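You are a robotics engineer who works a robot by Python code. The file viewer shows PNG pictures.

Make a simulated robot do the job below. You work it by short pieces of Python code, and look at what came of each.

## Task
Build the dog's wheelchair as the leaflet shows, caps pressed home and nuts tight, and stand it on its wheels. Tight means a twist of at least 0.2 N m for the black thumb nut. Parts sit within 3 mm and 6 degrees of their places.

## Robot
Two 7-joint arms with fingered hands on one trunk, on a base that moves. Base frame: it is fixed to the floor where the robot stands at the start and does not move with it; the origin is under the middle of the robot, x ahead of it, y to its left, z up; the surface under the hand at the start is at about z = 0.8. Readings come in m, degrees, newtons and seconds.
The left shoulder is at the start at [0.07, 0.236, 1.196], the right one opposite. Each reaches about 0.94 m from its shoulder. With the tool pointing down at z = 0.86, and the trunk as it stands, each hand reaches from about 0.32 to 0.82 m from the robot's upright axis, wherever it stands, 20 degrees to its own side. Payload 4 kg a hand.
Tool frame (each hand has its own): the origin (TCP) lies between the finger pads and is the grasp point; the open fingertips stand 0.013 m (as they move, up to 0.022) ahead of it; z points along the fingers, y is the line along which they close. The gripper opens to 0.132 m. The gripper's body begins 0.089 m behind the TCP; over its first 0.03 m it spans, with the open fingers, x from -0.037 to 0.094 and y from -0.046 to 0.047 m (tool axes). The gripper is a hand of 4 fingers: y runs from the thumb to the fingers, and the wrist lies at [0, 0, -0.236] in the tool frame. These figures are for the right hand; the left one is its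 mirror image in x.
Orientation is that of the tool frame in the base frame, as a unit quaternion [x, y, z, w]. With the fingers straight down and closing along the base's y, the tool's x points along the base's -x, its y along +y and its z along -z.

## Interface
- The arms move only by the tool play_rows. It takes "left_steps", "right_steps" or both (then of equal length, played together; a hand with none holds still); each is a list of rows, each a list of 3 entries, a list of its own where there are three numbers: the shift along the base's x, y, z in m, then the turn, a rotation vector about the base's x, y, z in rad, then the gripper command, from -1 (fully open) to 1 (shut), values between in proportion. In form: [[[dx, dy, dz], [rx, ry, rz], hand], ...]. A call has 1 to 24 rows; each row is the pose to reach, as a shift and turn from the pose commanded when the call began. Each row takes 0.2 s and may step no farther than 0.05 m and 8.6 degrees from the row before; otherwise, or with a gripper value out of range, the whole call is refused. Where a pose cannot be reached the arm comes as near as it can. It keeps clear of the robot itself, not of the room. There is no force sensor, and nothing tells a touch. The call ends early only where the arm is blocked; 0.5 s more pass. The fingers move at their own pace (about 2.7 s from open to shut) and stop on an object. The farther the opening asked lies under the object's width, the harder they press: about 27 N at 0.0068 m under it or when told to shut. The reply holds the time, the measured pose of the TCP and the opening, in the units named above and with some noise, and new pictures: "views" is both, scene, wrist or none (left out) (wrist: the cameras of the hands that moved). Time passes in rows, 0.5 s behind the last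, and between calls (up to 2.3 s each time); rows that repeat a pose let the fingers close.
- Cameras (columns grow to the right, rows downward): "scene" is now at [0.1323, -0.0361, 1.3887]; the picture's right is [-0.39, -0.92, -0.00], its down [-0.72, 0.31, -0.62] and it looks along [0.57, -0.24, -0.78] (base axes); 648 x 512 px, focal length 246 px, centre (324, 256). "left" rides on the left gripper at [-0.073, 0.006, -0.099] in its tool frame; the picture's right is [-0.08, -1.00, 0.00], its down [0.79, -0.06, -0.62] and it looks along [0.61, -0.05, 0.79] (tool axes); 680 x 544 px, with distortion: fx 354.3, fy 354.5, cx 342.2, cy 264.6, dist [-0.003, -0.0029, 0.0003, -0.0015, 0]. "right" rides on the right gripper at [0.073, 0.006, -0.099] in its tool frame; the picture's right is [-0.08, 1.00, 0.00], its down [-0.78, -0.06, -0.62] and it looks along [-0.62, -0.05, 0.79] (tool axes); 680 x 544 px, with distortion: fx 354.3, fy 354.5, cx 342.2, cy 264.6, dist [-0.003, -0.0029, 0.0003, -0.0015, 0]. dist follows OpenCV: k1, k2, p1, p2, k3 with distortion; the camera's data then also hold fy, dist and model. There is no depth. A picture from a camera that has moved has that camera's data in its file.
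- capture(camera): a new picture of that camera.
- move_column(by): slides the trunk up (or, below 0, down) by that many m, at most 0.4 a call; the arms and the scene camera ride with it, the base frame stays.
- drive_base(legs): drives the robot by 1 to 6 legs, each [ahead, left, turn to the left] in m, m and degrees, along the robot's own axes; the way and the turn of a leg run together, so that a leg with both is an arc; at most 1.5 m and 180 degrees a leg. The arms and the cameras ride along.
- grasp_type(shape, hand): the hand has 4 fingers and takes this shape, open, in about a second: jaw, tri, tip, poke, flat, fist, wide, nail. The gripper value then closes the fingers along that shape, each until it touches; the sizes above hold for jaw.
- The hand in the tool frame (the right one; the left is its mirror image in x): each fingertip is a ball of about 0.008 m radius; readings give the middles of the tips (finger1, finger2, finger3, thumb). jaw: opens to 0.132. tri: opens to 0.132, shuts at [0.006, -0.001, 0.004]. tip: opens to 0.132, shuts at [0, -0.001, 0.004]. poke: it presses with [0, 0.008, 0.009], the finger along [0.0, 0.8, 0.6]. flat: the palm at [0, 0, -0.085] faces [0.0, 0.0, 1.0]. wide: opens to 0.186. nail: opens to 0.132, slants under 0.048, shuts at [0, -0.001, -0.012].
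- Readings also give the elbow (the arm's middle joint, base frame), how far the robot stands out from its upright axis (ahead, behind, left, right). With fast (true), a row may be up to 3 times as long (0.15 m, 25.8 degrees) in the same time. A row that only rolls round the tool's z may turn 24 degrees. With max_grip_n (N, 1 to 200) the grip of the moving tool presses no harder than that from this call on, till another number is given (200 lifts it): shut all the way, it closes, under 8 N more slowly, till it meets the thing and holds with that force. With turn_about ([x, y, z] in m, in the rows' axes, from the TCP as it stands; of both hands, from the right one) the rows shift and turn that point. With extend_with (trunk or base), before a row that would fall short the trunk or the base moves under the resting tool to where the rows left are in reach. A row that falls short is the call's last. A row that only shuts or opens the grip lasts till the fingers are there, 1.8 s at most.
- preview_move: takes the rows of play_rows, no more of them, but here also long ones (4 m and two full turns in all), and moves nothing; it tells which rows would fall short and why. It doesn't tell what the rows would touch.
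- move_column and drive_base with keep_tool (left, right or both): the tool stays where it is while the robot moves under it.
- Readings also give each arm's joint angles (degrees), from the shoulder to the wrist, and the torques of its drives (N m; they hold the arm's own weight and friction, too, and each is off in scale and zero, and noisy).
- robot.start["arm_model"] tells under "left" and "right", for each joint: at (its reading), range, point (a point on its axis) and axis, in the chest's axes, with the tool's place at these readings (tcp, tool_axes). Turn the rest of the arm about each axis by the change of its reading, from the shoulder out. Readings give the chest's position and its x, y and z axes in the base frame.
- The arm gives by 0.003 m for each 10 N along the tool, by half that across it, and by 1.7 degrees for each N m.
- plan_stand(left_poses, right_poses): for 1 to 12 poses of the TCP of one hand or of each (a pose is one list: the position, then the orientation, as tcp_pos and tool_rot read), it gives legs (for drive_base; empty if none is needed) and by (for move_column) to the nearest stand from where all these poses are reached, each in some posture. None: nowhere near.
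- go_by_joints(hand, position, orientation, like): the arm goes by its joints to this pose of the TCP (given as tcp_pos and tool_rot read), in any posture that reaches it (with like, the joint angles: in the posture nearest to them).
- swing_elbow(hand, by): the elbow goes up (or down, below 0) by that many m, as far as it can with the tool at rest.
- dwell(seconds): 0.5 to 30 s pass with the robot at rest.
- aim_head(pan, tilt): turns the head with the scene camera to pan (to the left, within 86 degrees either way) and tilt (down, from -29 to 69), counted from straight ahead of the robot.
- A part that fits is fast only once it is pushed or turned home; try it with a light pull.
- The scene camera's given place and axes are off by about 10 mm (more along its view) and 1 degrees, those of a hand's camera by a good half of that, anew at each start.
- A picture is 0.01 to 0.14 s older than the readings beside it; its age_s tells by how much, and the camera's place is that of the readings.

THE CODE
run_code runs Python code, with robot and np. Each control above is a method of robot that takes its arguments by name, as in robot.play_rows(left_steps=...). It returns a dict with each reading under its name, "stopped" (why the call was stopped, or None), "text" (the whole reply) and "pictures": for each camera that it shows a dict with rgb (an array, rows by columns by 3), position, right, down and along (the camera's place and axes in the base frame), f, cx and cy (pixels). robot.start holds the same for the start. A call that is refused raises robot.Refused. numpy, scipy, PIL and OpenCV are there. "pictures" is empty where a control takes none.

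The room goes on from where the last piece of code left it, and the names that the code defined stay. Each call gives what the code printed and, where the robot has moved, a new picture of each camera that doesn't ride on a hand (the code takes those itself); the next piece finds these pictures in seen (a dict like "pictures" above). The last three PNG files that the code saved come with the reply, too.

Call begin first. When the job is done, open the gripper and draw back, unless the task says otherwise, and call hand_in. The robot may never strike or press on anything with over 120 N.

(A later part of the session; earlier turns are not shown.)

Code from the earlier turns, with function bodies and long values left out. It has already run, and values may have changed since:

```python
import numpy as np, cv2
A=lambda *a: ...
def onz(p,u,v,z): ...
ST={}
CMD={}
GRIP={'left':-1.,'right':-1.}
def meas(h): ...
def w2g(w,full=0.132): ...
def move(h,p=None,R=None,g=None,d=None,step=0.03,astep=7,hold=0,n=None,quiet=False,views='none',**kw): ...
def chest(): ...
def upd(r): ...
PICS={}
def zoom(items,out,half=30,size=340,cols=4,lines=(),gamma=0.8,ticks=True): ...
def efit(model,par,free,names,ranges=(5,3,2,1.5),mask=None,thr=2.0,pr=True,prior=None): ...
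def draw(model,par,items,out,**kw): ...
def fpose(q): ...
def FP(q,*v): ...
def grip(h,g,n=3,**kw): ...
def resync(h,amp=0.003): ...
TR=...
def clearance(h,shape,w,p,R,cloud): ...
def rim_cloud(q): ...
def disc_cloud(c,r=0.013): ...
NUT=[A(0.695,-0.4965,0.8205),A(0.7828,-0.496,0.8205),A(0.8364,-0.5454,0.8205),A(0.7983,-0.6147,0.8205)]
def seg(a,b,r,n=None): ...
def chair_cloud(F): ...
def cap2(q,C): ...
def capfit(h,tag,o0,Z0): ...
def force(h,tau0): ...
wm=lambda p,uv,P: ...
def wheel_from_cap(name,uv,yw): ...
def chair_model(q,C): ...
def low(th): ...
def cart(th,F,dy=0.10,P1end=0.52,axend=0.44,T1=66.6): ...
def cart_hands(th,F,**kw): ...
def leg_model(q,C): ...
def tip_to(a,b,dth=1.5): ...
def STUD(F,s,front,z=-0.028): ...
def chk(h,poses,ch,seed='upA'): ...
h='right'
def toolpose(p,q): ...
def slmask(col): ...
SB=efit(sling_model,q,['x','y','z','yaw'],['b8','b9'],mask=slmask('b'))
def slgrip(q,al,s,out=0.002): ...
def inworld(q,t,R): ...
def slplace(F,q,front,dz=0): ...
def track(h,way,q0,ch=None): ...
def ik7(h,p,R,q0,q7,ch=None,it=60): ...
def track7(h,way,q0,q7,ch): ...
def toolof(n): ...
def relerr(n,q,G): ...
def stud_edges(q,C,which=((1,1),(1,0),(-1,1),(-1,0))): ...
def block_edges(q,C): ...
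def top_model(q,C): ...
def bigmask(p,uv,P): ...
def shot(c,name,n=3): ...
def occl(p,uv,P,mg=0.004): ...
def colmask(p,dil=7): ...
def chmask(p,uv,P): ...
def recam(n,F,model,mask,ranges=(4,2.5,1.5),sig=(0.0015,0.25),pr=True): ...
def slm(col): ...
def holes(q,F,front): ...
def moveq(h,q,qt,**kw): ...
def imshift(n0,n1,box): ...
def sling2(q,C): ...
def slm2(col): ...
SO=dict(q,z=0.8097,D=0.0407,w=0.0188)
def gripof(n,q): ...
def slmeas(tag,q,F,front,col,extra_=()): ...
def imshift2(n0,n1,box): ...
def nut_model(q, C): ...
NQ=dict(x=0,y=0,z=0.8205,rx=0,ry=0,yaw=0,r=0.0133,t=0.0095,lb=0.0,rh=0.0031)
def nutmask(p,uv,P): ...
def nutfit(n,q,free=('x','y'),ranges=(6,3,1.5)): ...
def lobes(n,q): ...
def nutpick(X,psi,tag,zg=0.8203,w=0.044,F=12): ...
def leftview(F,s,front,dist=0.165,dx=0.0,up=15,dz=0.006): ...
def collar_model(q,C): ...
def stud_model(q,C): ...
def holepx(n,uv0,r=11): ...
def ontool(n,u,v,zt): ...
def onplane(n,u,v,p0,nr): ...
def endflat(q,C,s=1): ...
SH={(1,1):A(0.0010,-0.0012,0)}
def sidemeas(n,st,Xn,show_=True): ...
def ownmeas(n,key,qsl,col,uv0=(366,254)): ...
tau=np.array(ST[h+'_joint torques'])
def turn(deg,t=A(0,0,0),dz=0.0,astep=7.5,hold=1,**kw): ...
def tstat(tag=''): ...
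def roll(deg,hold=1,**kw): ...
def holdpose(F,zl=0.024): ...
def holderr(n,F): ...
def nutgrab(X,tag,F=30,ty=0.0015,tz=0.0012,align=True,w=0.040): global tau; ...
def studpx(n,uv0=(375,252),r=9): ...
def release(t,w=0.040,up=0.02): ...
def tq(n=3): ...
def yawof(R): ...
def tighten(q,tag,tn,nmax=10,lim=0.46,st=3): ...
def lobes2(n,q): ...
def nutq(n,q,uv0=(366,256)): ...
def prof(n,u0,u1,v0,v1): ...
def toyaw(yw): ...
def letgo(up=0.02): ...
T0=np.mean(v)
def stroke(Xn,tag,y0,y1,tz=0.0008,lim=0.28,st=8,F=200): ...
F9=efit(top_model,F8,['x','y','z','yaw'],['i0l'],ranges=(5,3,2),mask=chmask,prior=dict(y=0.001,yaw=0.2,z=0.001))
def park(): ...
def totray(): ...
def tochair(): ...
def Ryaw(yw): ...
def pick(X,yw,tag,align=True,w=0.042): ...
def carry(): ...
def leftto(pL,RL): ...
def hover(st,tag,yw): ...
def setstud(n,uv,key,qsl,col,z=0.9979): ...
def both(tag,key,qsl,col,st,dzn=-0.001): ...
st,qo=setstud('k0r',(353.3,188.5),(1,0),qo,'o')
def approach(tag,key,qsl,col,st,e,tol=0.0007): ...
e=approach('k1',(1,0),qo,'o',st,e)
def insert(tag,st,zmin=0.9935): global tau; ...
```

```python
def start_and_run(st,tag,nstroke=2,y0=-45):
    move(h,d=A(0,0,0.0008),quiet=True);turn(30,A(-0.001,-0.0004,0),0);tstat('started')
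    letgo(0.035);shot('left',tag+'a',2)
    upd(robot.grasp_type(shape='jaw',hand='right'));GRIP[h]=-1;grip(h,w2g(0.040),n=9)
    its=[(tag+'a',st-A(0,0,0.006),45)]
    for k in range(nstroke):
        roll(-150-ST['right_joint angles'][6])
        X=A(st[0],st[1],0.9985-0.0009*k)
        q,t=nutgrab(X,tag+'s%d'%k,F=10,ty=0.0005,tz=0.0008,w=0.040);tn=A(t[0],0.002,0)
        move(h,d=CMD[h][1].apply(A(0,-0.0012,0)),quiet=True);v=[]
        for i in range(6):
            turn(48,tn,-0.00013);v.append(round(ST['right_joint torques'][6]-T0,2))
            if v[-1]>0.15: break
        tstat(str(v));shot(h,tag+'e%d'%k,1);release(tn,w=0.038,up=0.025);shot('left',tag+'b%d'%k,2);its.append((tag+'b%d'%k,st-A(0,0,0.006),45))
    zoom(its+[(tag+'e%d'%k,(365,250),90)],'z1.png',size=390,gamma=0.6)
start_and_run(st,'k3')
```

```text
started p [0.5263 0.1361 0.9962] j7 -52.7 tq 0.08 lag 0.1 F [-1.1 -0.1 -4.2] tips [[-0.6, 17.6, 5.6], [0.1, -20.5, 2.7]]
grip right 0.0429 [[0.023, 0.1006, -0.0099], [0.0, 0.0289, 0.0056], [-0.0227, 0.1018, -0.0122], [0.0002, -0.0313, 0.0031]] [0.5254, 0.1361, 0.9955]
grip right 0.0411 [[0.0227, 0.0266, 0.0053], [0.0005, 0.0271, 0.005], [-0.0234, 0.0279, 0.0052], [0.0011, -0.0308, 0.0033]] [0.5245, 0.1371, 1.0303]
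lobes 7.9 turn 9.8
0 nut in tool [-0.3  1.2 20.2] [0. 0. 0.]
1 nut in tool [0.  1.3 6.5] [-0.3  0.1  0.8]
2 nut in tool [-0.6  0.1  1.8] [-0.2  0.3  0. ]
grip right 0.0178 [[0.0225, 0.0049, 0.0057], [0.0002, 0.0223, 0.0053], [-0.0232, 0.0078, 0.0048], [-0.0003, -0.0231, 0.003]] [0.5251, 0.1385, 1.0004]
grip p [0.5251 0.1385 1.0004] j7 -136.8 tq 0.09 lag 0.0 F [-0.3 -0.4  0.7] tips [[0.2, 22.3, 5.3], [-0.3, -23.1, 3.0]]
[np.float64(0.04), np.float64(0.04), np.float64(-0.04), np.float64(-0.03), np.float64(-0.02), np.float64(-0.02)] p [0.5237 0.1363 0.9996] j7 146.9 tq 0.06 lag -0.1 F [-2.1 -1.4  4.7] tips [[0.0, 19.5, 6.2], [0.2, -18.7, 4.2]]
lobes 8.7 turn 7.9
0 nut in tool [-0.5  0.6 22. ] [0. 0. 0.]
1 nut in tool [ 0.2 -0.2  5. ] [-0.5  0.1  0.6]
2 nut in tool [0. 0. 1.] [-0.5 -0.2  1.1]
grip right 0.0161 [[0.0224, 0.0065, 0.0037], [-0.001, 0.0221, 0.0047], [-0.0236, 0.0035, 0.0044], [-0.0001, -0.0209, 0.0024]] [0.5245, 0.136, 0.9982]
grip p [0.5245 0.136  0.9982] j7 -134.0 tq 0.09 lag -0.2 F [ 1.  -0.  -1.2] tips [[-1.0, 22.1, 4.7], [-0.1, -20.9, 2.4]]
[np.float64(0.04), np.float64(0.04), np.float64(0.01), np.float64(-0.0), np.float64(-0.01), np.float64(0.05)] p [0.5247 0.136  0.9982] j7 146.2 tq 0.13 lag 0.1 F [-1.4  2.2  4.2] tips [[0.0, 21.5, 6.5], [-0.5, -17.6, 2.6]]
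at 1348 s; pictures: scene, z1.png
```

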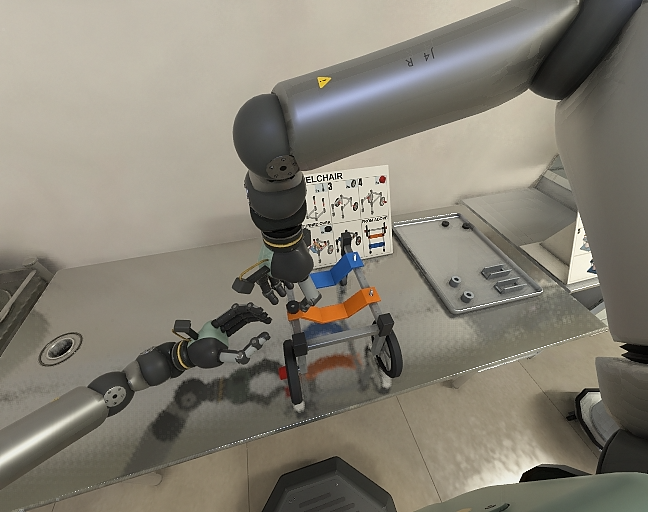

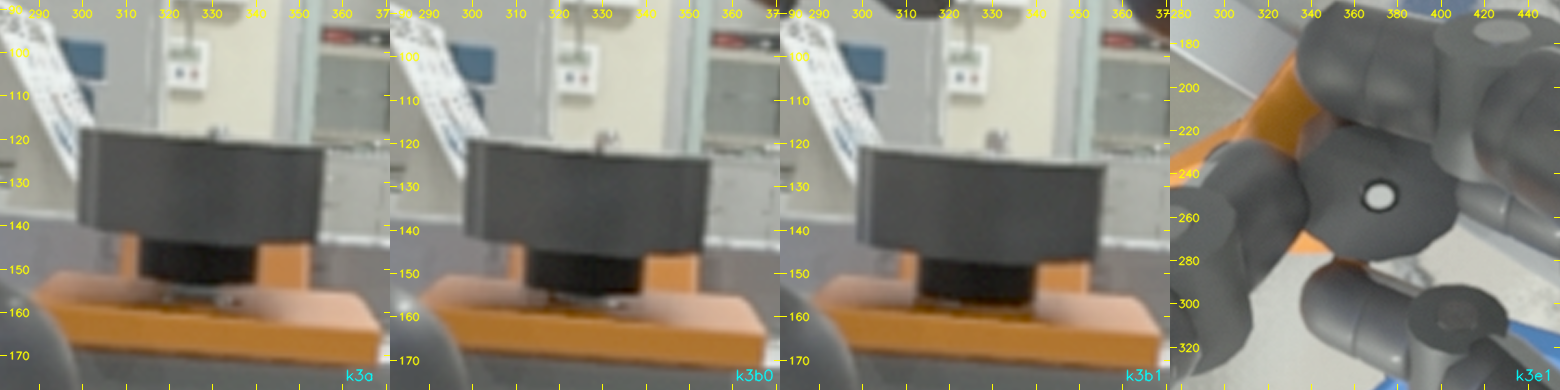

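```python
move(h,d=A(0,0,0.06),step=0.02,quiet=True);roll(-100-ST['right_joint angles'][6])
upd(robot.grasp_type(shape='tip',hand='right'));GRIP[h]=-1;grip(h,w2g(0.042),n=9)
park();totray()
def tipclear(X,yw,w,cl):
    R=Ryaw(yw);p=A(X[0],X[1],0.821);c1=clearance('right','tip',w,p,R,cl)[0]
    S_=np.array([[x,y,z] for x in(0.023,-0.023) for y,z in((0.078,0.004),(0.088,0.0),(0.075,-0.015))]);c=p+R.apply(S_)
    return round(c1*1000,1),round((np.linalg.norm(c[:,None]-cl[None],axis=2).min()-0.0085)*1000,1)
cl=np.vstack([rim_cloud(TR),disc_cloud(NUT[3])])
print([(yw,tipclear(NUT[2],yw,0.042,cl)) for yw in range(90,200,15)])
cl=np.vstack([rim_cloud(TR),seg((0.48,-0.56,0.835),(0.61,-0.56,0.835),0.003)])
print([(yw,tipclear(NUT[3],yw,0.036,cl)) for yw in range(145,190,5)])
print(chk('right',[(A(NUT[2][0],NUT[2][1],z),Ryaw(120)) for z in(0.82,0.93)]+[(A(NUT[3][0],NUT[3][1],z),Ryaw(165)) for z in(0.82,0.93)],chest()))
```

```text
grip right 0.0415 [[0.0229, 0.1033, -0.0119], [-0.0002, 0.029, 0.0047], [-0.0225, 0.0986, -0.0091], [-0.0008, -0.0306, 0.0045]] [0.5244, 0.1381, 1.0829]
[] None [0.0854, 0.1962, 15.4] [0.0867, 0.1999, 1.2317]
[] None [0.0932, -0.283, 15.7] [0.0956, -0.2829, 1.2316]
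[(90, (np.float64(19.9), np.float64(15.7))), (105, (np.float64(19.5), np.float64(36.9))), (120, (np.float64(10.9), np.float64(57.5))), (135, (np.float64(4.1), np.float64(75.8))), (150, (np.float64(-0.3), np.float64(75.1))), (165, (np.float64(-2.7), np.float64(58.1))), (180, (np.float64(-3.2), np.float64(39.8))), (195, (np.float64(-1.5), np.float64(20.2)))]
[(145, (np.float64(-5.8), np.float64(29.7))), (150, (np.float64(-4.3), np.float64(22.8))), (155, (np.float64(-1.8), np.float64(15.7))), (160, (np.float64(0.7), np.float64(8.7))), (165, (np.float64(3.4), np.float64(1.6))), (170, (np.float64(3.3), np.float64(-5.2))), (175, (np.float64(2.5), np.float64(-4.5))), (180, (np.float64(7.4), np.float64(2.1))), (185, (np.float64(4.4), np.float64(8.6)))]
['[87, 34, -114, 38, -72, 18, -7] m12', '[103, 36, -124, 48, -77, 26, -3] m7', '[89, 49, -111, 54, -71, 12, -52] m12', '[107, 50, -123, 61, -77, 19, -49] m6']
at 1369 s; pictures: scene
```

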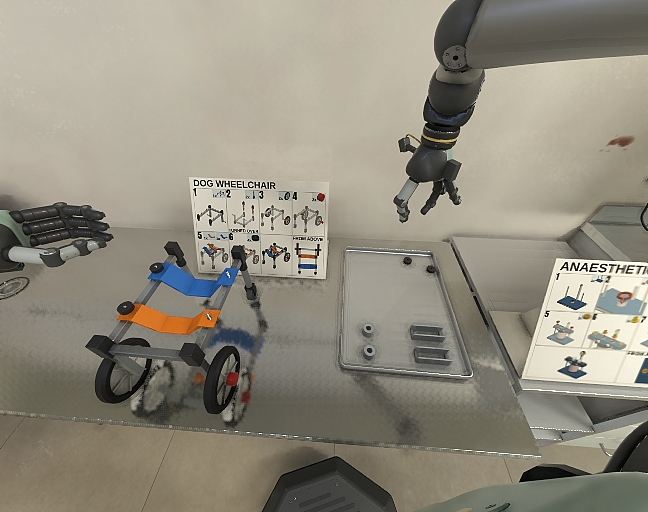

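```python
move(h,p=A(0.75,-0.50,1.0),R=Ryaw(-170),step=0.03,astep=8,quiet=True)
pick(NUT[2],105,'j2')
```

```text
resync right [-0.8  0.1  1.3]
lobes -3.7 turn 3.8
0 nut in tool [-1.   0.9 19.5] [0. 0. 0.]
1 nut in tool [ 1.1 -0.9  8. ] [ 0.2 -0.6  0.2]
2 nut in tool [-0.5  0.7 -1.4] [ 0.4 -0.4 -1.6]
3 nut in tool [0.4 0.2 0.7] [ 0.2 -0.9 -0.7]
grip right 0.0226 [[0.023, 0.0813, 0.0017], [-0.0004, 0.0166, 0.0047], [-0.0228, 0.0818, 0.002], [0.0, -0.0201, 0.0036]] [0.8361, -0.547, 0.8211]
grip p [ 0.8361 -0.547   0.8211] j7 17.7 tq 0.07 lag 0.4 F [ 0.4  0.1 -0.8] tips [[-0.4, 16.6, 4.7], [0.0, -20.1, 3.6]]
0.0226 [[0.0229, 0.0776, 0.0034], [-0.0004, 0.0166, 0.0047], [-0.0229, 0.0786, 0.0045], [0.0, -0.0201, 0.0036]]
at 1388 s; pictures: scene, z1.png
```

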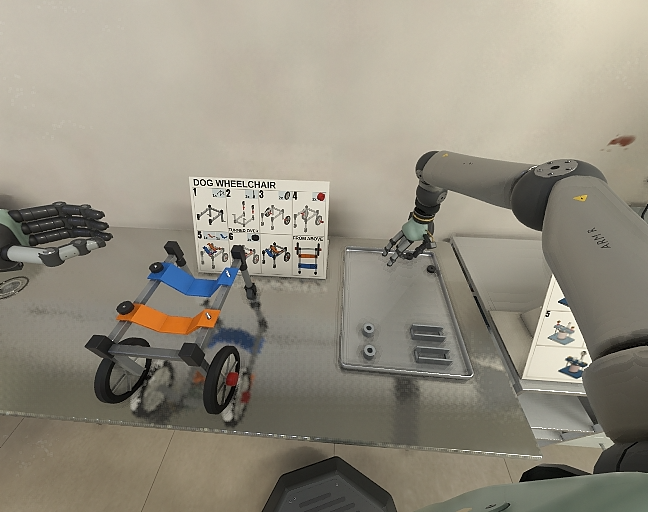

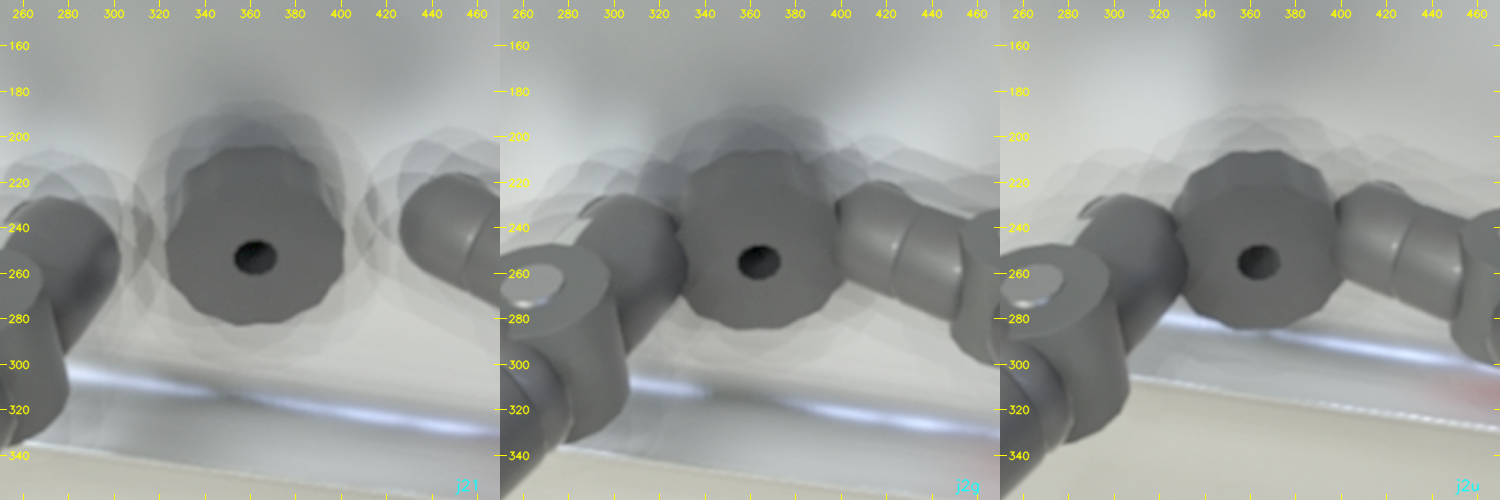

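```python
carry()
pL,RL=leftview(F9,-1,1,dist=0.35,dx=-0.08,dz=0.010);print(pL,clearance('left','jaw',0.03,pL,RL,chair_cloud(F9))[0])
leftto(pL,RL)
st=STUD(F9,-1,1);st[2]=0.9979;hover(st,'l0',F9['yaw']-90)
```

```text
[] None [0.0898, 0.1866, 15.5] [0.0865, 0.1901, 1.2319]
[] None [0.0796, 0.1869, -2.7] [0.0875, 0.1887, 1.2327]
[0.5782 0.1985 0.9619] 0.03959600431099809
resync left [-0.4 -1.5  0.3]
left p [0.5798 0.1976 0.9618] err mm [ 1.6 -0.9 -0.1] rot err [-0.  0. -0.] w 0.029 q [32.0, 51.5, -70.1, 100.1, 9.0, 44.5, 142.8] stop None
resync right [ 0.8 -1.6 -1. ]
right p [ 0.6214 -0.0435  1.0423] err mm [ 0.7 -1.1 -0.6] rot err [-0. -0. -0.] w 0.0226 q [130.7, 29.8, -129.2, 100.0, -67.3, 31.2, -114.0] stop None
at 1413 s; pictures: scene, z1.png
```

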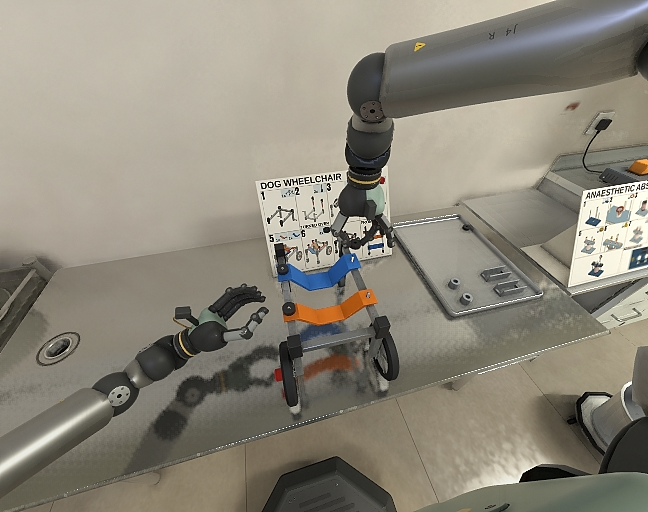

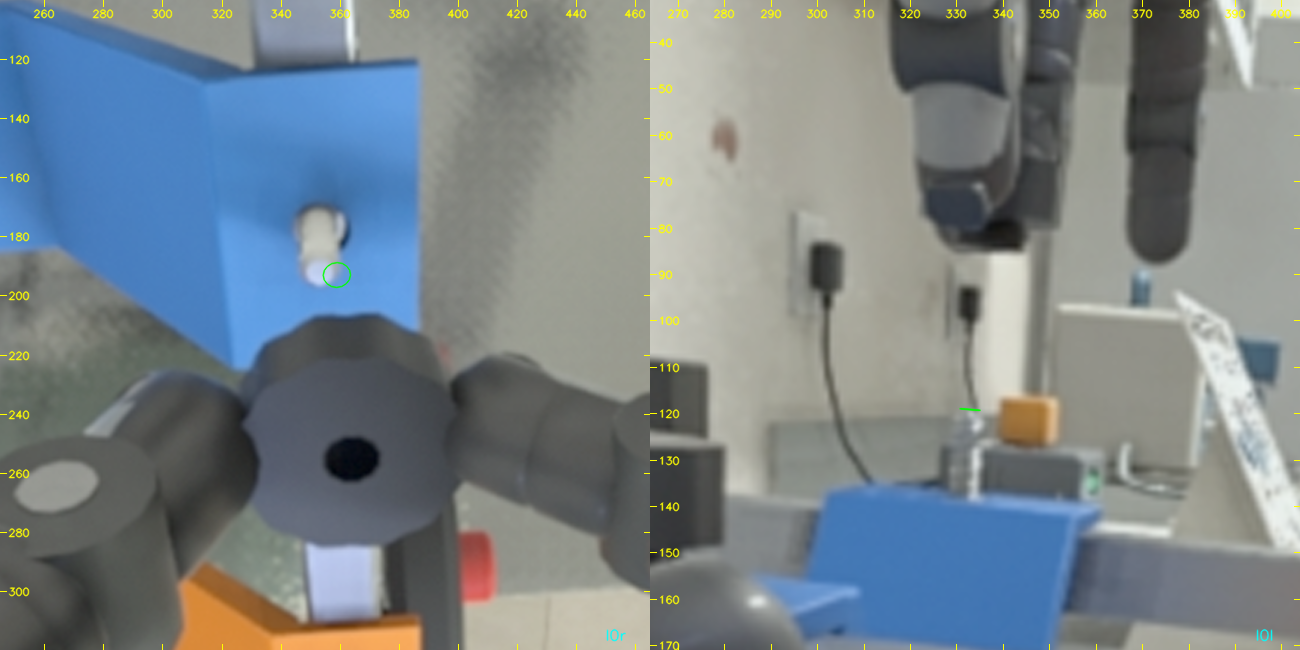

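```python
qb=dict(slplace(F9,SB,1));qb['z']+=0.9820-(qb['z']+qb['D']);qb.update(x1=0.0287,x2=0.0684)
st,qb=setstud('l0r',(353.3,192),(-1,1),qb,'b')
def both(tag,key,qsl,col,st,dzn=-0.001):
    Xn,e,m1=ownmeas(tag+'r',key,qsl,col,uv0=(363,256));off,lat,gap,m2=sidemeas(tag+'l',st,A(Xn[0],Xn[1],Xn[2]+dzn))
    draw(m1,None,[(tag+'r',(355,210),130)],'z1.png',size=500);draw(m2,None,[(tag+'l',st+A(0,0,max(gap,0)/2),25+int(max(gap,0)*500))],'z2.png',size=600,gamma=0.6)
    ey=e[1];ex=(off-lat[1]*ey)/lat[0];print('-> ex side %.2f own %.2f ey %.2f gap %.1f'%(ex*1000,e[0]*1000,ey*1000,gap*1000))
    return A((ex+e[0])/2 if abs(ex-e[0])<0.0015 else e[0],ey,gap)
e=both('l0',(-1,1),qb,'b',st)
move(h,d=A(-e[0],-e[1],0.008-e[2]),step=0.006,hold=2,quiet=True)
shot(h,'l1r');shot('left','l1l',4);e=both('l1',(-1,1),qb,'b',st)
```

```text
stud [ 0.6215 -0.0401  0.9979] stud-hole [2.  0.9 0. ]
l0r hole px [364.1 255.2] in tool [-0.4 -0.1  0. ] nut-stud [-0.8 -2.4]
l0l dir [ 0.99  0.16 -0.  ] off mm -2.12 gap 29.0  (stud -0.8 nut -1.3 0.8)
-> ex side -1.77 own -0.81 ey -2.37 gap 29.0
l1r hole px [364.  255.2] in tool [-0.4 -0.1  0. ] nut-stud [0.9 0.6]
l1l dir [ 0.99  0.16 -0.  ] off mm -1.31 gap 9.2  (stud 0.5 nut -1.7 1.3)
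-> ex side -1.41 own 0.89 ey 0.58 gap 9.2
at 1415 s; pictures: scene, z1.png, z2.png
```

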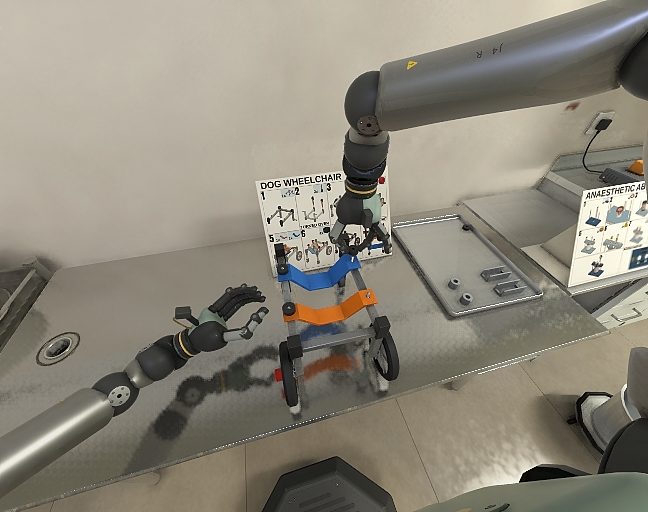

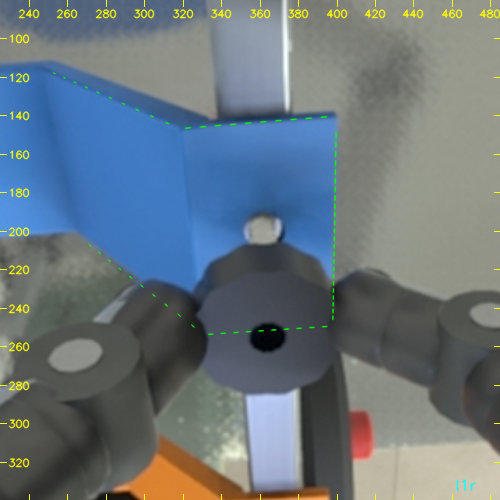

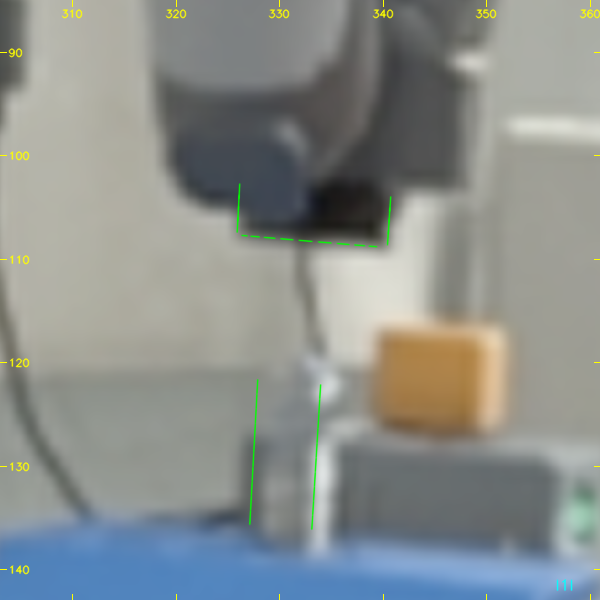

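```python
move(h,d=A(-0.0003,-0.0005,-0.006),step=0.003,hold=2,quiet=True)
shot(h,'l2r');shot('left','l2l',4);e=both('l2',(-1,1),qb,'b',st)
```

```text
l2r hole px [364.  255.2] in tool [-0.4 -0.1  0. ] nut-stud [1.7 0.4]
l2l dir [ 0.99  0.16 -0.  ] off mm -1.50 gap 2.1  (stud 0.9 nut -2.3 0.4)
-> ex side -1.58 own 1.69 ey 0.37 gap 2.1
at 1416 s; pictures: scene, z1.png, z2.png
```

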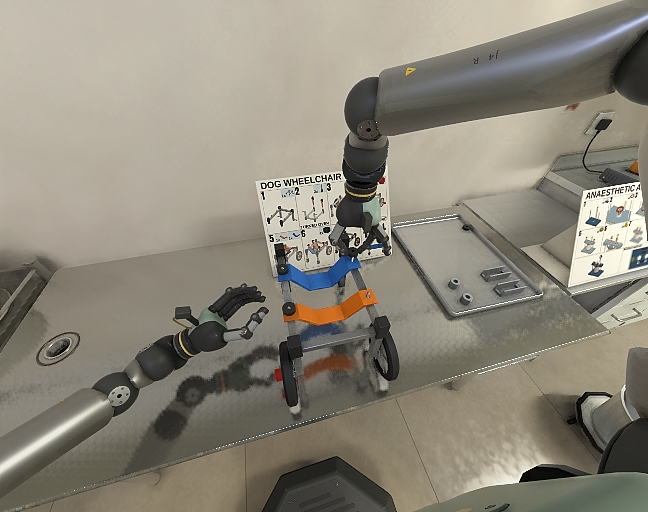

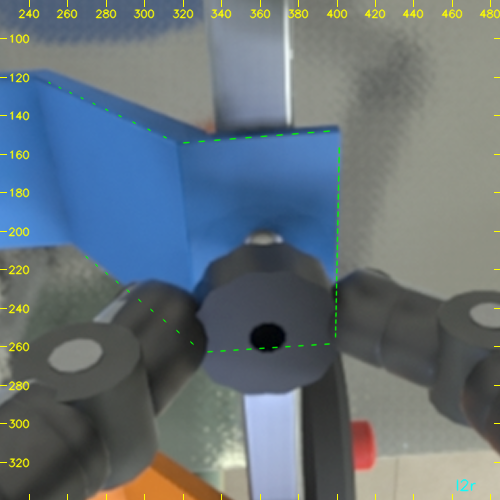

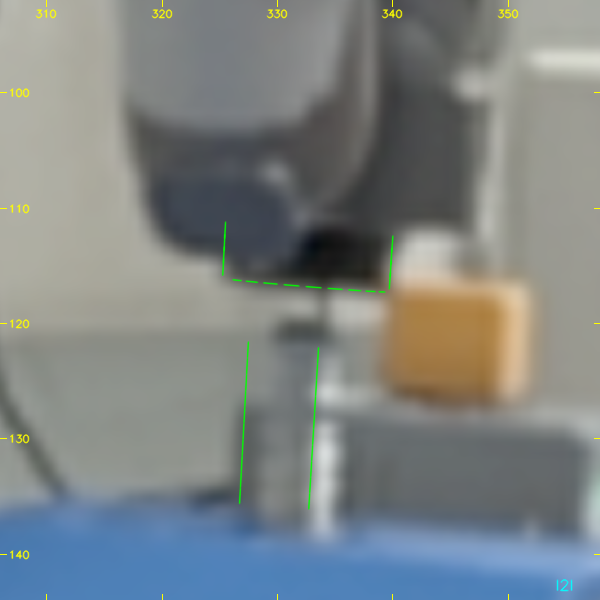

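```python
move(h,d=A(0,-0.0002,-0.001),quiet=True)
insert('l3',st)
```

```text
0 1.0129 [ 0.6221 -0.0405  1.0127] [ 0.3  0.1 -0.9] [364.  255.3]
1 1.0109 [ 0.6236 -0.0405  1.0098] [-0.1  0.5 -0.8] [364.1 255.3]
2 1.0089 [ 0.6212 -0.0404  1.0097] [-0.5  0.6 -0.2] [364.1 255.5]
3 1.0069 [ 0.6222 -0.0402  1.0072] [ 0.   0.1 -1.1] [364.2 255.3]
4 1.0049 [ 0.6215 -0.0398  1.0051] [ 0.3  0.4 -0. ] [364.2 255.3]
5 1.0029 [ 0.6207 -0.0401  1.0036] [ 0.1  0.2 -1.5] [364.  255.3]
6 1.0009 [ 0.6224 -0.0411  1.0002] [-0.7  0.   3.1] [364.1 257.1]
7 0.9999 [ 0.6221 -0.0396  1.0008] [-0.9  0.5 -0.2] [364.2 257.2]
8 0.9989 [ 0.6215 -0.0406  1.0002] [-1.1  1.3 -2.2] [364.1 258.4]
9 0.9979 [ 0.6211 -0.0407  1.0001] [-2.7  0.8 -1.5] [363.9 258.1]
10 0.9969 [ 0.6212 -0.0408  0.9998] [-1.7  0.6 -4.2] [363.6 258.7]
at 1424 s; pictures: scene, z1.png
```

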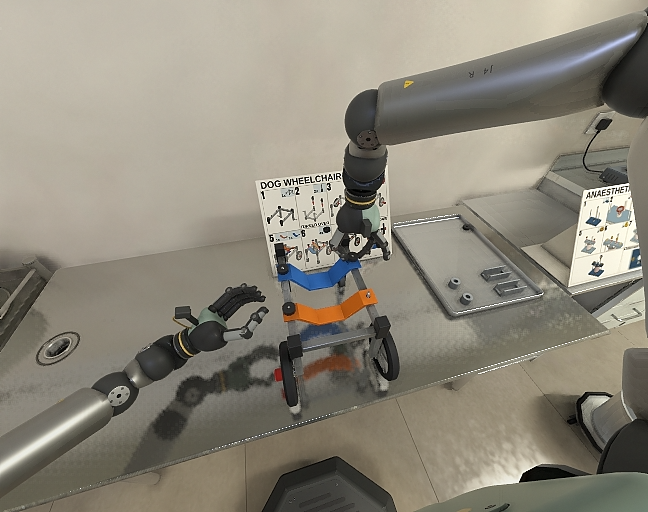

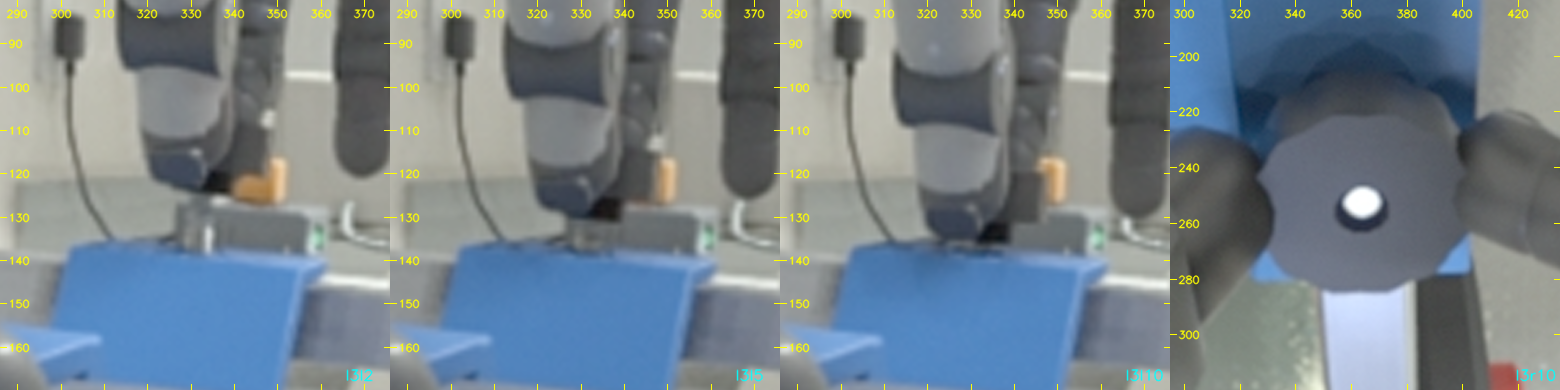

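```python
start_and_run(st,'l4')
```

```text
started p [ 0.62   -0.0406  0.9995] j7 -84.1 tq 0.13 lag 0.1 F [-3.   0.3 -2.4] tips [[-0.5, 17.0, 4.5], [0.0, -20.1, 3.6]]
grip right 0.0427 [[0.022, 0.1019, -0.0121], [0.0004, 0.0294, 0.0048], [-0.0233, 0.1001, -0.0089], [-0.0001, -0.03, 0.0022]] [0.6215, -0.0423, 0.9993]
grip right 0.0399 [[0.023, 0.028, 0.0052], [0.0001, 0.0278, 0.0047], [-0.0227, 0.028, 0.0049], [0.0007, -0.0291, 0.0032]] [0.6209, -0.0417, 1.0323]
lobes 8.9 turn 6.1
0 nut in tool [-1.6  0.7 21.1] [0. 0. 0.]
1 nut in tool [0.2 0.3 7.7] [-0.4  0.5 -0.2]
2 nut in tool [ 0.7  1.3 -1.5] [ 0.4  0.3 -1.6]
3 nut in tool [-1.3  0.7  2.7] [-0.1  0.7 -0.4]
grip right 0.014 [[0.0234, 0.0057, 0.0046], [0.0, 0.0198, 0.0058], [-0.023, 0.0049, 0.0048], [0.0005, -0.0221, 0.0042]] [0.6188, -0.0404, 0.9977]
grip p [ 0.6188 -0.0404  0.9977] j7 -140.9 tq 0.09 lag 0.2 F [ 0.1 -0.1 -0.6] tips [[0.0, 19.8, 5.8], [0.5, -22.1, 4.2]]
[np.float64(0.05), np.float64(0.04), np.float64(-0.0), np.float64(-0.01), np.float64(0.01), np.float64(-0.0)] p [ 0.6199 -0.0418  0.9965] j7 144.1 tq 0.08 lag 0.1 F [0.  1.7 3.4] tips [[-0.5, 20.5, 6.9], [0.4, -17.9, 3.9]]
lobes -4.2 turn -11.0
0 nut in tool [ 0.2  1.9 21.7] [0. 0. 0.]
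1 nut in tool [ 0.4 -0.2  5.9] [ 0.2  0.6 -0.7]
2 nut in tool [-0.1 -0.3  1.8] [-0.4  0.2  0.5]
3 nut in tool [-0.7  0.1  0.9] [-0.1  0.3  0.1]
grip right 0.0138 [[0.0237, 0.0042, 0.0041], [0.0002, 0.0203, 0.0049], [-0.0236, 0.0042, 0.004], [0.0003, -0.0188, 0.0028]] [0.6197, -0.0422, 0.9983]
grip p [ 0.6197 -0.0422  0.9983] j7 -157.3 tq 0.13 lag 0.2 F [ 0.8 -0.6  0.4] tips [[0.2, 20.3, 4.9], [0.3, -18.8, 2.8]]
[np.float64(0.03), np.float64(-0.01), np.float64(-0.02), np.float64(-0.02), np.float64(-0.0), np.float64(0.02)] p [ 0.6179 -0.0424  0.9981] j7 128.0 tq 0.1 lag -0.1 F [-2.3  2.6  1.1] tips [[0.6, 21.6, 4.5], [0.0, -19.1, 1.9]]
at 1484 s; pictures: scene, z1.png
```

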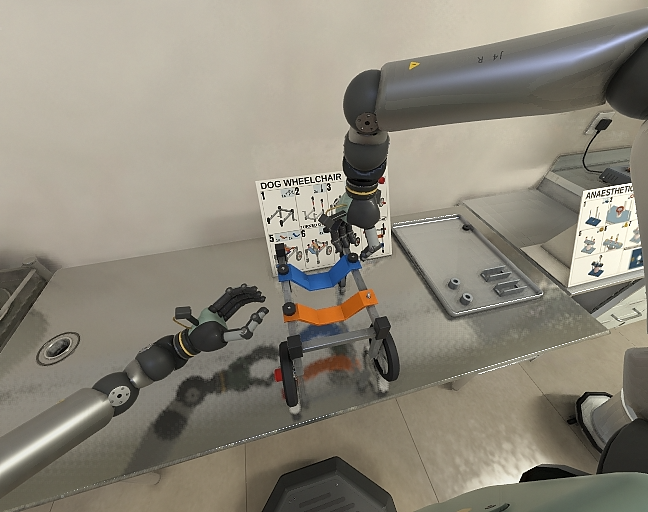

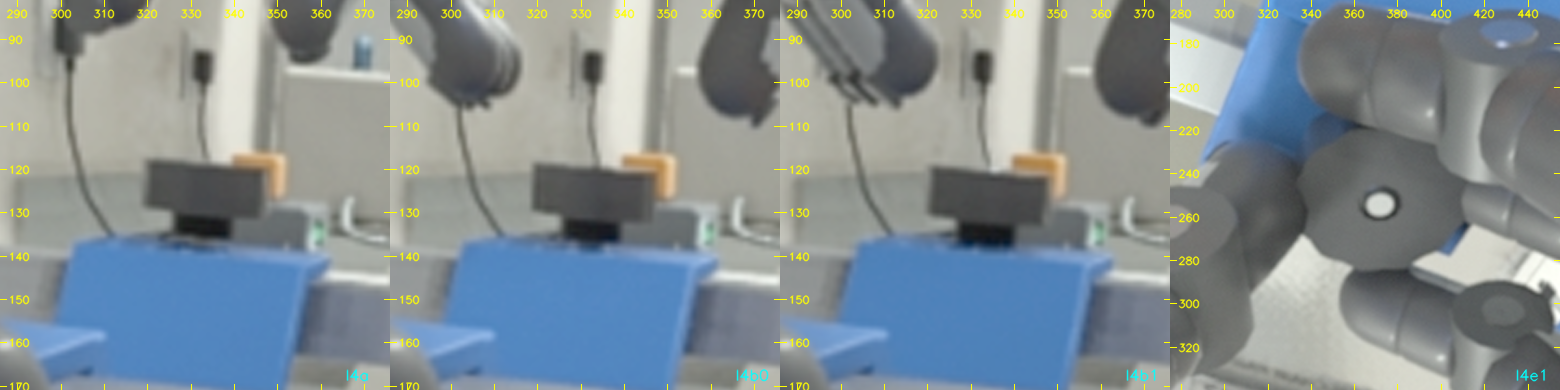

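```python
move(h,d=A(0,0,0.06),step=0.02,quiet=True);roll(-110-ST['right_joint angles'][6])
upd(robot.grasp_type(shape='tip',hand='right'));GRIP[h]=-1;grip(h,w2g(0.038),n=9)
park();totray()
X=NUT[3]
move(h,p=A(X[0],X[1],0.93),R=Ryaw(186),step=0.03,astep=8,quiet=True);resync(h)
move(h,p=A(X[0],X[1],0.865),step=0.02,hold=2);shot(h,'m0')
move(h,p=A(X[0],X[1]+0.04,0.865),step=0.02,hold=2);shot(h,'m1')
q,t,_=nutfit('m0',dict(NQ,x=X[0],y=X[1],z=0.8203));print(q['x'],q['y'],lobes('m0',q))
o,M=fpose(TR);ls=[np.array([o+M@A(x,-TR['b']+k,z) for x in(-0.05,0.19)]) for k,z in((0,0),(0.008,0))]
zoom([('m0',(355,210),200),('m1',(355,210),200)],'z1.png',size=750,gamma=0.9,lines=ls)
```

```text
grip right 0.0381 [[0.023, 0.1035, -0.0122], [-0.0001, 0.0271, 0.0047], [-0.0227, 0.103, -0.0123], [0.001, -0.0294, 0.003]] [0.6196, -0.0415, 1.0827]
[] None [0.0822, 0.1887, 14.6] [0.0876, 0.1877, 1.234]
[] None [0.0949, -0.2899, 14.4] [0.0966, -0.2894, 1.2333]
resync right [1.8 4.2 0.1]
right p [ 0.7974 -0.6156  0.8652] err mm [-0.9 -0.9  0.2] rot err [-0.1 -0.2  0.1] w 0.0384 q [100.9, 47.8, -126.3, 62.3, -67.5, 19.1, -65.3] stop None
right p [ 0.7979 -0.5765  0.8652] err mm [-0.4 -1.8  0.2] rot err [ 0.  -0.3  0.1] w 0.0384 q [100.2, 45.3, -124.2, 64.3, -68.1, 17.6, -60.9] stop None
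0.7989482965348906 -0.6142641903466772 (np.float64(-3.9852133369792635), np.float64(0.00021825866684592915), np.float64(0.013389911881880042))
at 1514 s; pictures: scene, z1.png
```

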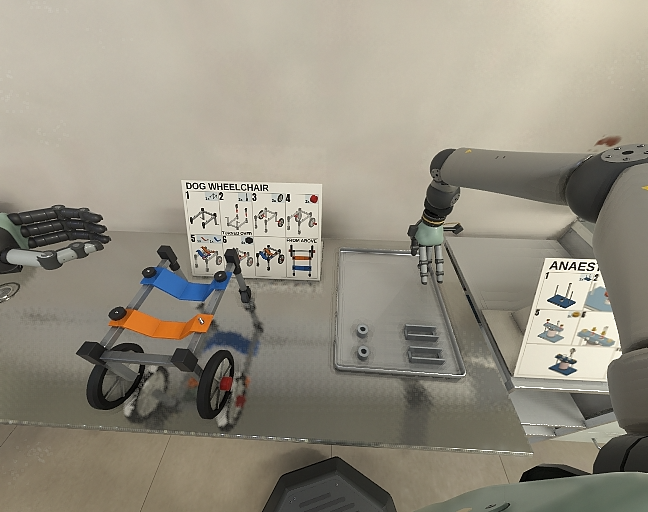

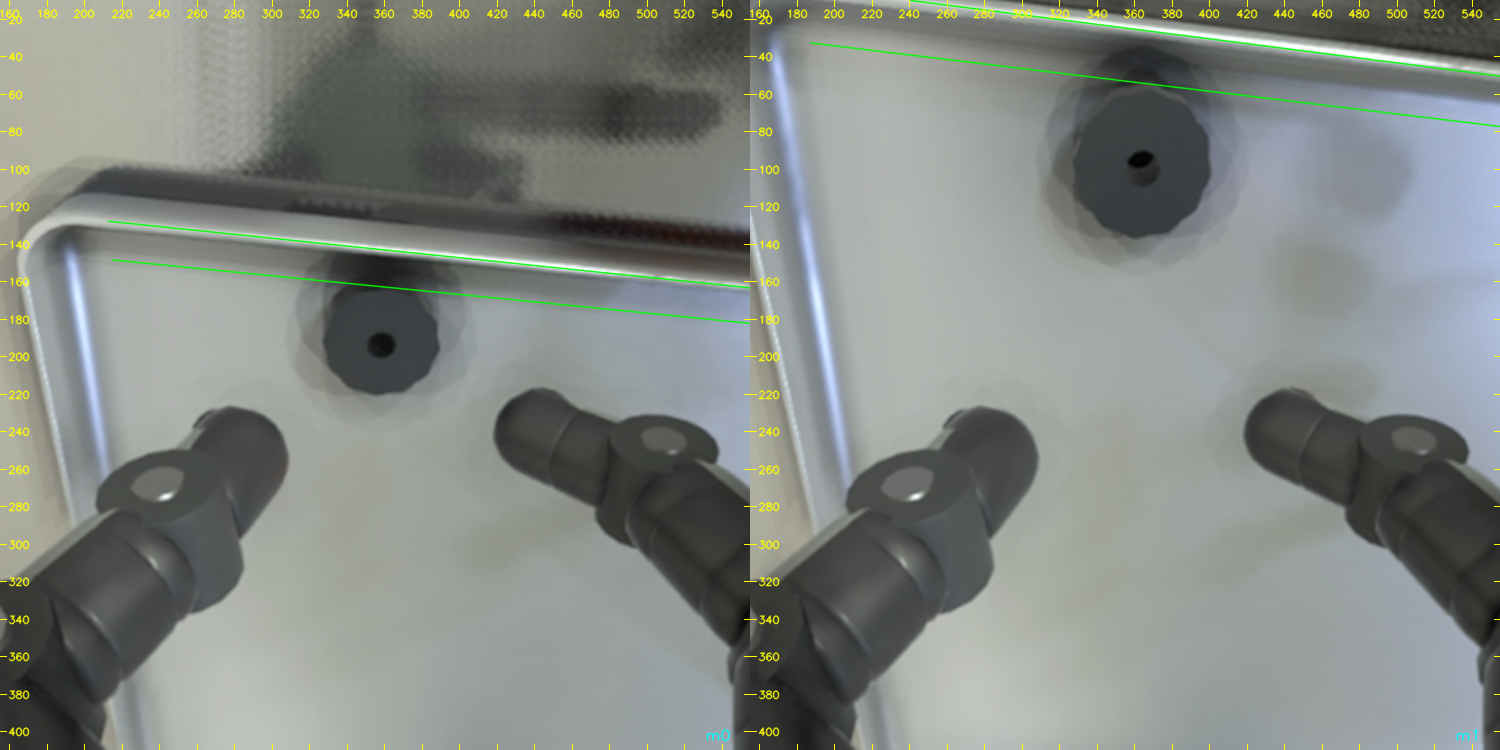

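```python
X=A(q['x'],q['y'])
move(h,p=A(X[0],X[1],0.862),R=Ryaw(190),step=0.02,quiet=True)
q,t=nutgrab(A(X[0],X[1],0.8203),'j3',F=12,ty=-0.0005,tz=0.0005,w=0.038,align=False)
move(h,d=A(0,0,0.025),step=0.005,hold=2,quiet=True);shot(h,'j3u');print(ST[h+'_gripper_width'],ST[h+'_fingertips'])
zoom([('j31',(360,250),110),('j3g',(360,250),110),('j3u',(360,250),110)],'z1.png',size=500,gamma=0.6)
```

```text
0 nut in tool [-2.5 -0.8 20.8] [0. 0. 0.]
1 nut in tool [ 1.4 -0.8  6.7] [-0.1 -1.   0.4]
2 nut in tool [ 2.3 -0.2  2.4] [ 0.1 -0.9 -0.2]
3 nut in tool [-1.4 -0.6  0.1] [ 0.2 -0.7  0.2]
grip right 0.0218 [[0.023, 0.0863, 0.001], [-0.0001, 0.0171, 0.0052], [-0.0234, 0.08, 0.0035], [-0.0008, -0.0209, 0.003]] [0.7974, -0.6153, 0.8194]
grip p [ 0.7974 -0.6153  0.8194] j7 -69.1 tq 0.1 lag -0.0 F [ 0.2 -0.5 -0.1] tips [[-0.1, 17.1, 5.2], [-0.8, -20.9, 3.0]]
0.0218 [[0.0232, 0.086, 0.001], [-0.0001, 0.0171, 0.0052], [-0.0235, 0.0789, 0.0028], [0.0, -0.0203, 0.0033]]
at 1523 s; pictures: scene, z1.png
```

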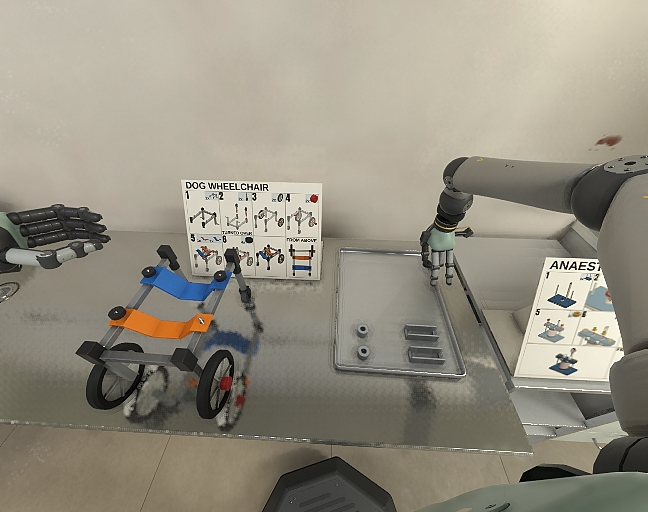

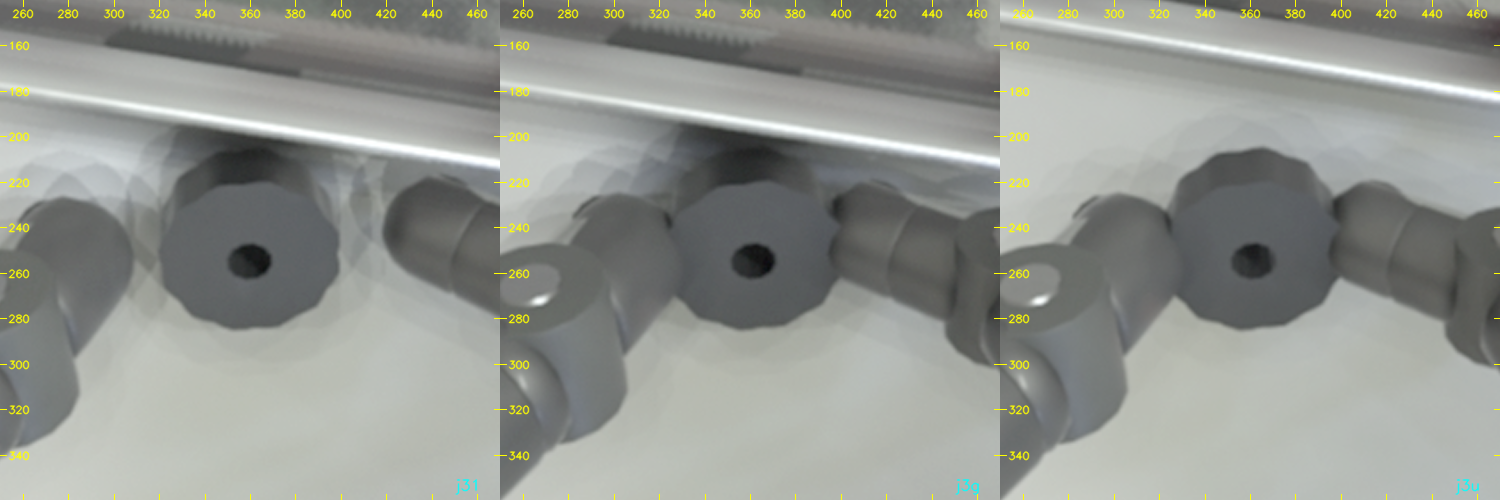

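```python
carry()
pL,RL=leftview(F9,-1,0,dist=0.35,dx=0.08,dz=0.010);print(pL,clearance('left','jaw',0.03,pL,RL,chair_cloud(F9))[0])
leftto(pL,RL)
st=STUD(F9,-1,0);st[2]=0.9979;hover(st,'m2',F9['yaw']-90)
```

```text
[] None [0.0789, 0.2096, 14.3] [0.0813, 0.2104, 1.2371]
[] None [0.0774, 0.209, -3.0] [0.0816, 0.2101, 1.2368]
[0.5774 0.2012 0.9619] 0.0422396903573854
resync left [2.5 0.8 0.8]
left p [0.5766 0.2    0.962 ] err mm [-0.8 -1.2  0.1] rot err [ 0.  -0.   0.1] w 0.029 q [47.8, 39.4, -74.6, 78.2, -18.7, 71.1, 134.7] stop None
resync right [-1.1 -1.4 -0.9]
right p [ 0.5099 -0.0345  1.0439] err mm [-1.1 -0.3  1. ] rot err [-0.  0.  0.] w 0.0211 q [137.9, 41.1, -127.8, 123.7, -68.1, 26.8, -102.7] stop None
at 1549 s; pictures: scene, z1.png
```

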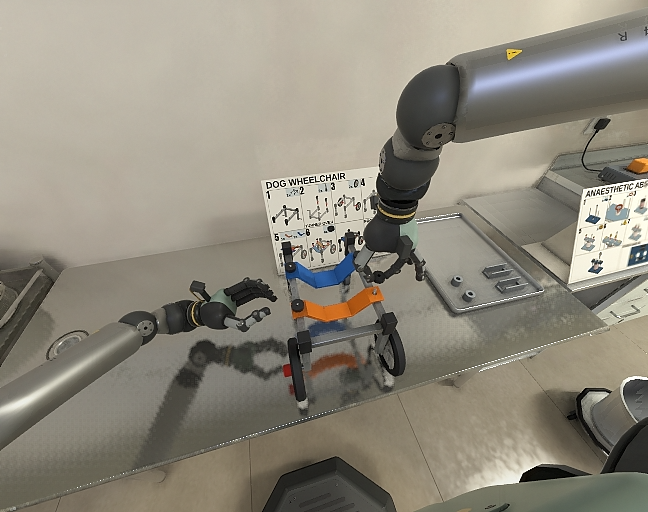

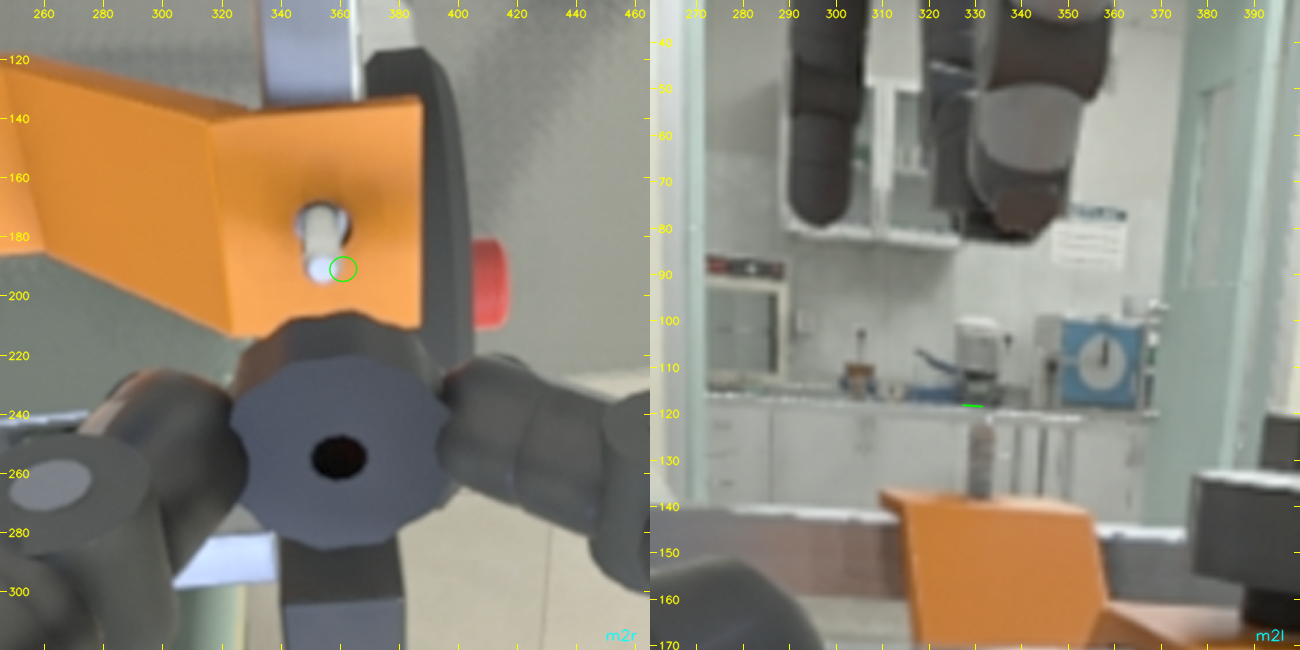

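```python
qo=dict(slplace(F9,SO,0));qo['z']+=0.9820-(qo['z']+qo['D'])
st,qo=setstud('m2r',(354,190.8),(-1,0),qo,'o')
e=both('m2',(-1,0),qo,'o',st)
move(h,d=A(-e[0],-e[1],0.010-e[2]),step=0.006,hold=2,quiet=True)
shot(h,'m3r');shot('left','m3l',4);e=both('m3',(-1,0),qo,'o',st)
move(h,d=A(-e[0]*0.8,-e[1]*0.8,0.004-e[2]),step=0.003,hold=2,quiet=True)
shot(h,'m4r');shot('left','m4l',4);e=both('m4',(-1,0),qo,'o',st)
```

```text
stud [ 0.5115 -0.0312  0.9979] stud-hole [1.5 1.1 0. ]
m2r hole px [359.6 254.9] in tool [-0.1 -1.6  0. ] nut-stud [ 0.3 -0.4]
m2l dir [ 0.96 -0.29  0.  ] off mm 1.49 gap 29.6  (stud -1.9 nut 0.2 0.2)
-> ex side 1.45 own 0.26 ey -0.35 gap 29.6
m3r hole px [359.8 254.9] in tool [-0.1 -1.5  0. ] nut-stud [-2.5  0.9]
m3l dir [ 0.96 -0.29  0.  ] off mm -1.06 gap 8.6  (stud -1.8 nut -0.9 -0.3)
-> ex side -0.85 own -2.45 ey 0.85 gap 8.6
m4r hole px [359.8 254.9] in tool [-0.1 -1.5  0. ] nut-stud [-0.1  0.7]
m4l dir [ 0.96 -0.29  0.  ] off mm 1.67 gap -0.0  (stud -1.9 nut -0.6 -4.0)
-> ex side 1.96 own -0.12 ey 0.75 gap -0.0
at 1551 s; pictures: scene, z1.png, z2.png
```

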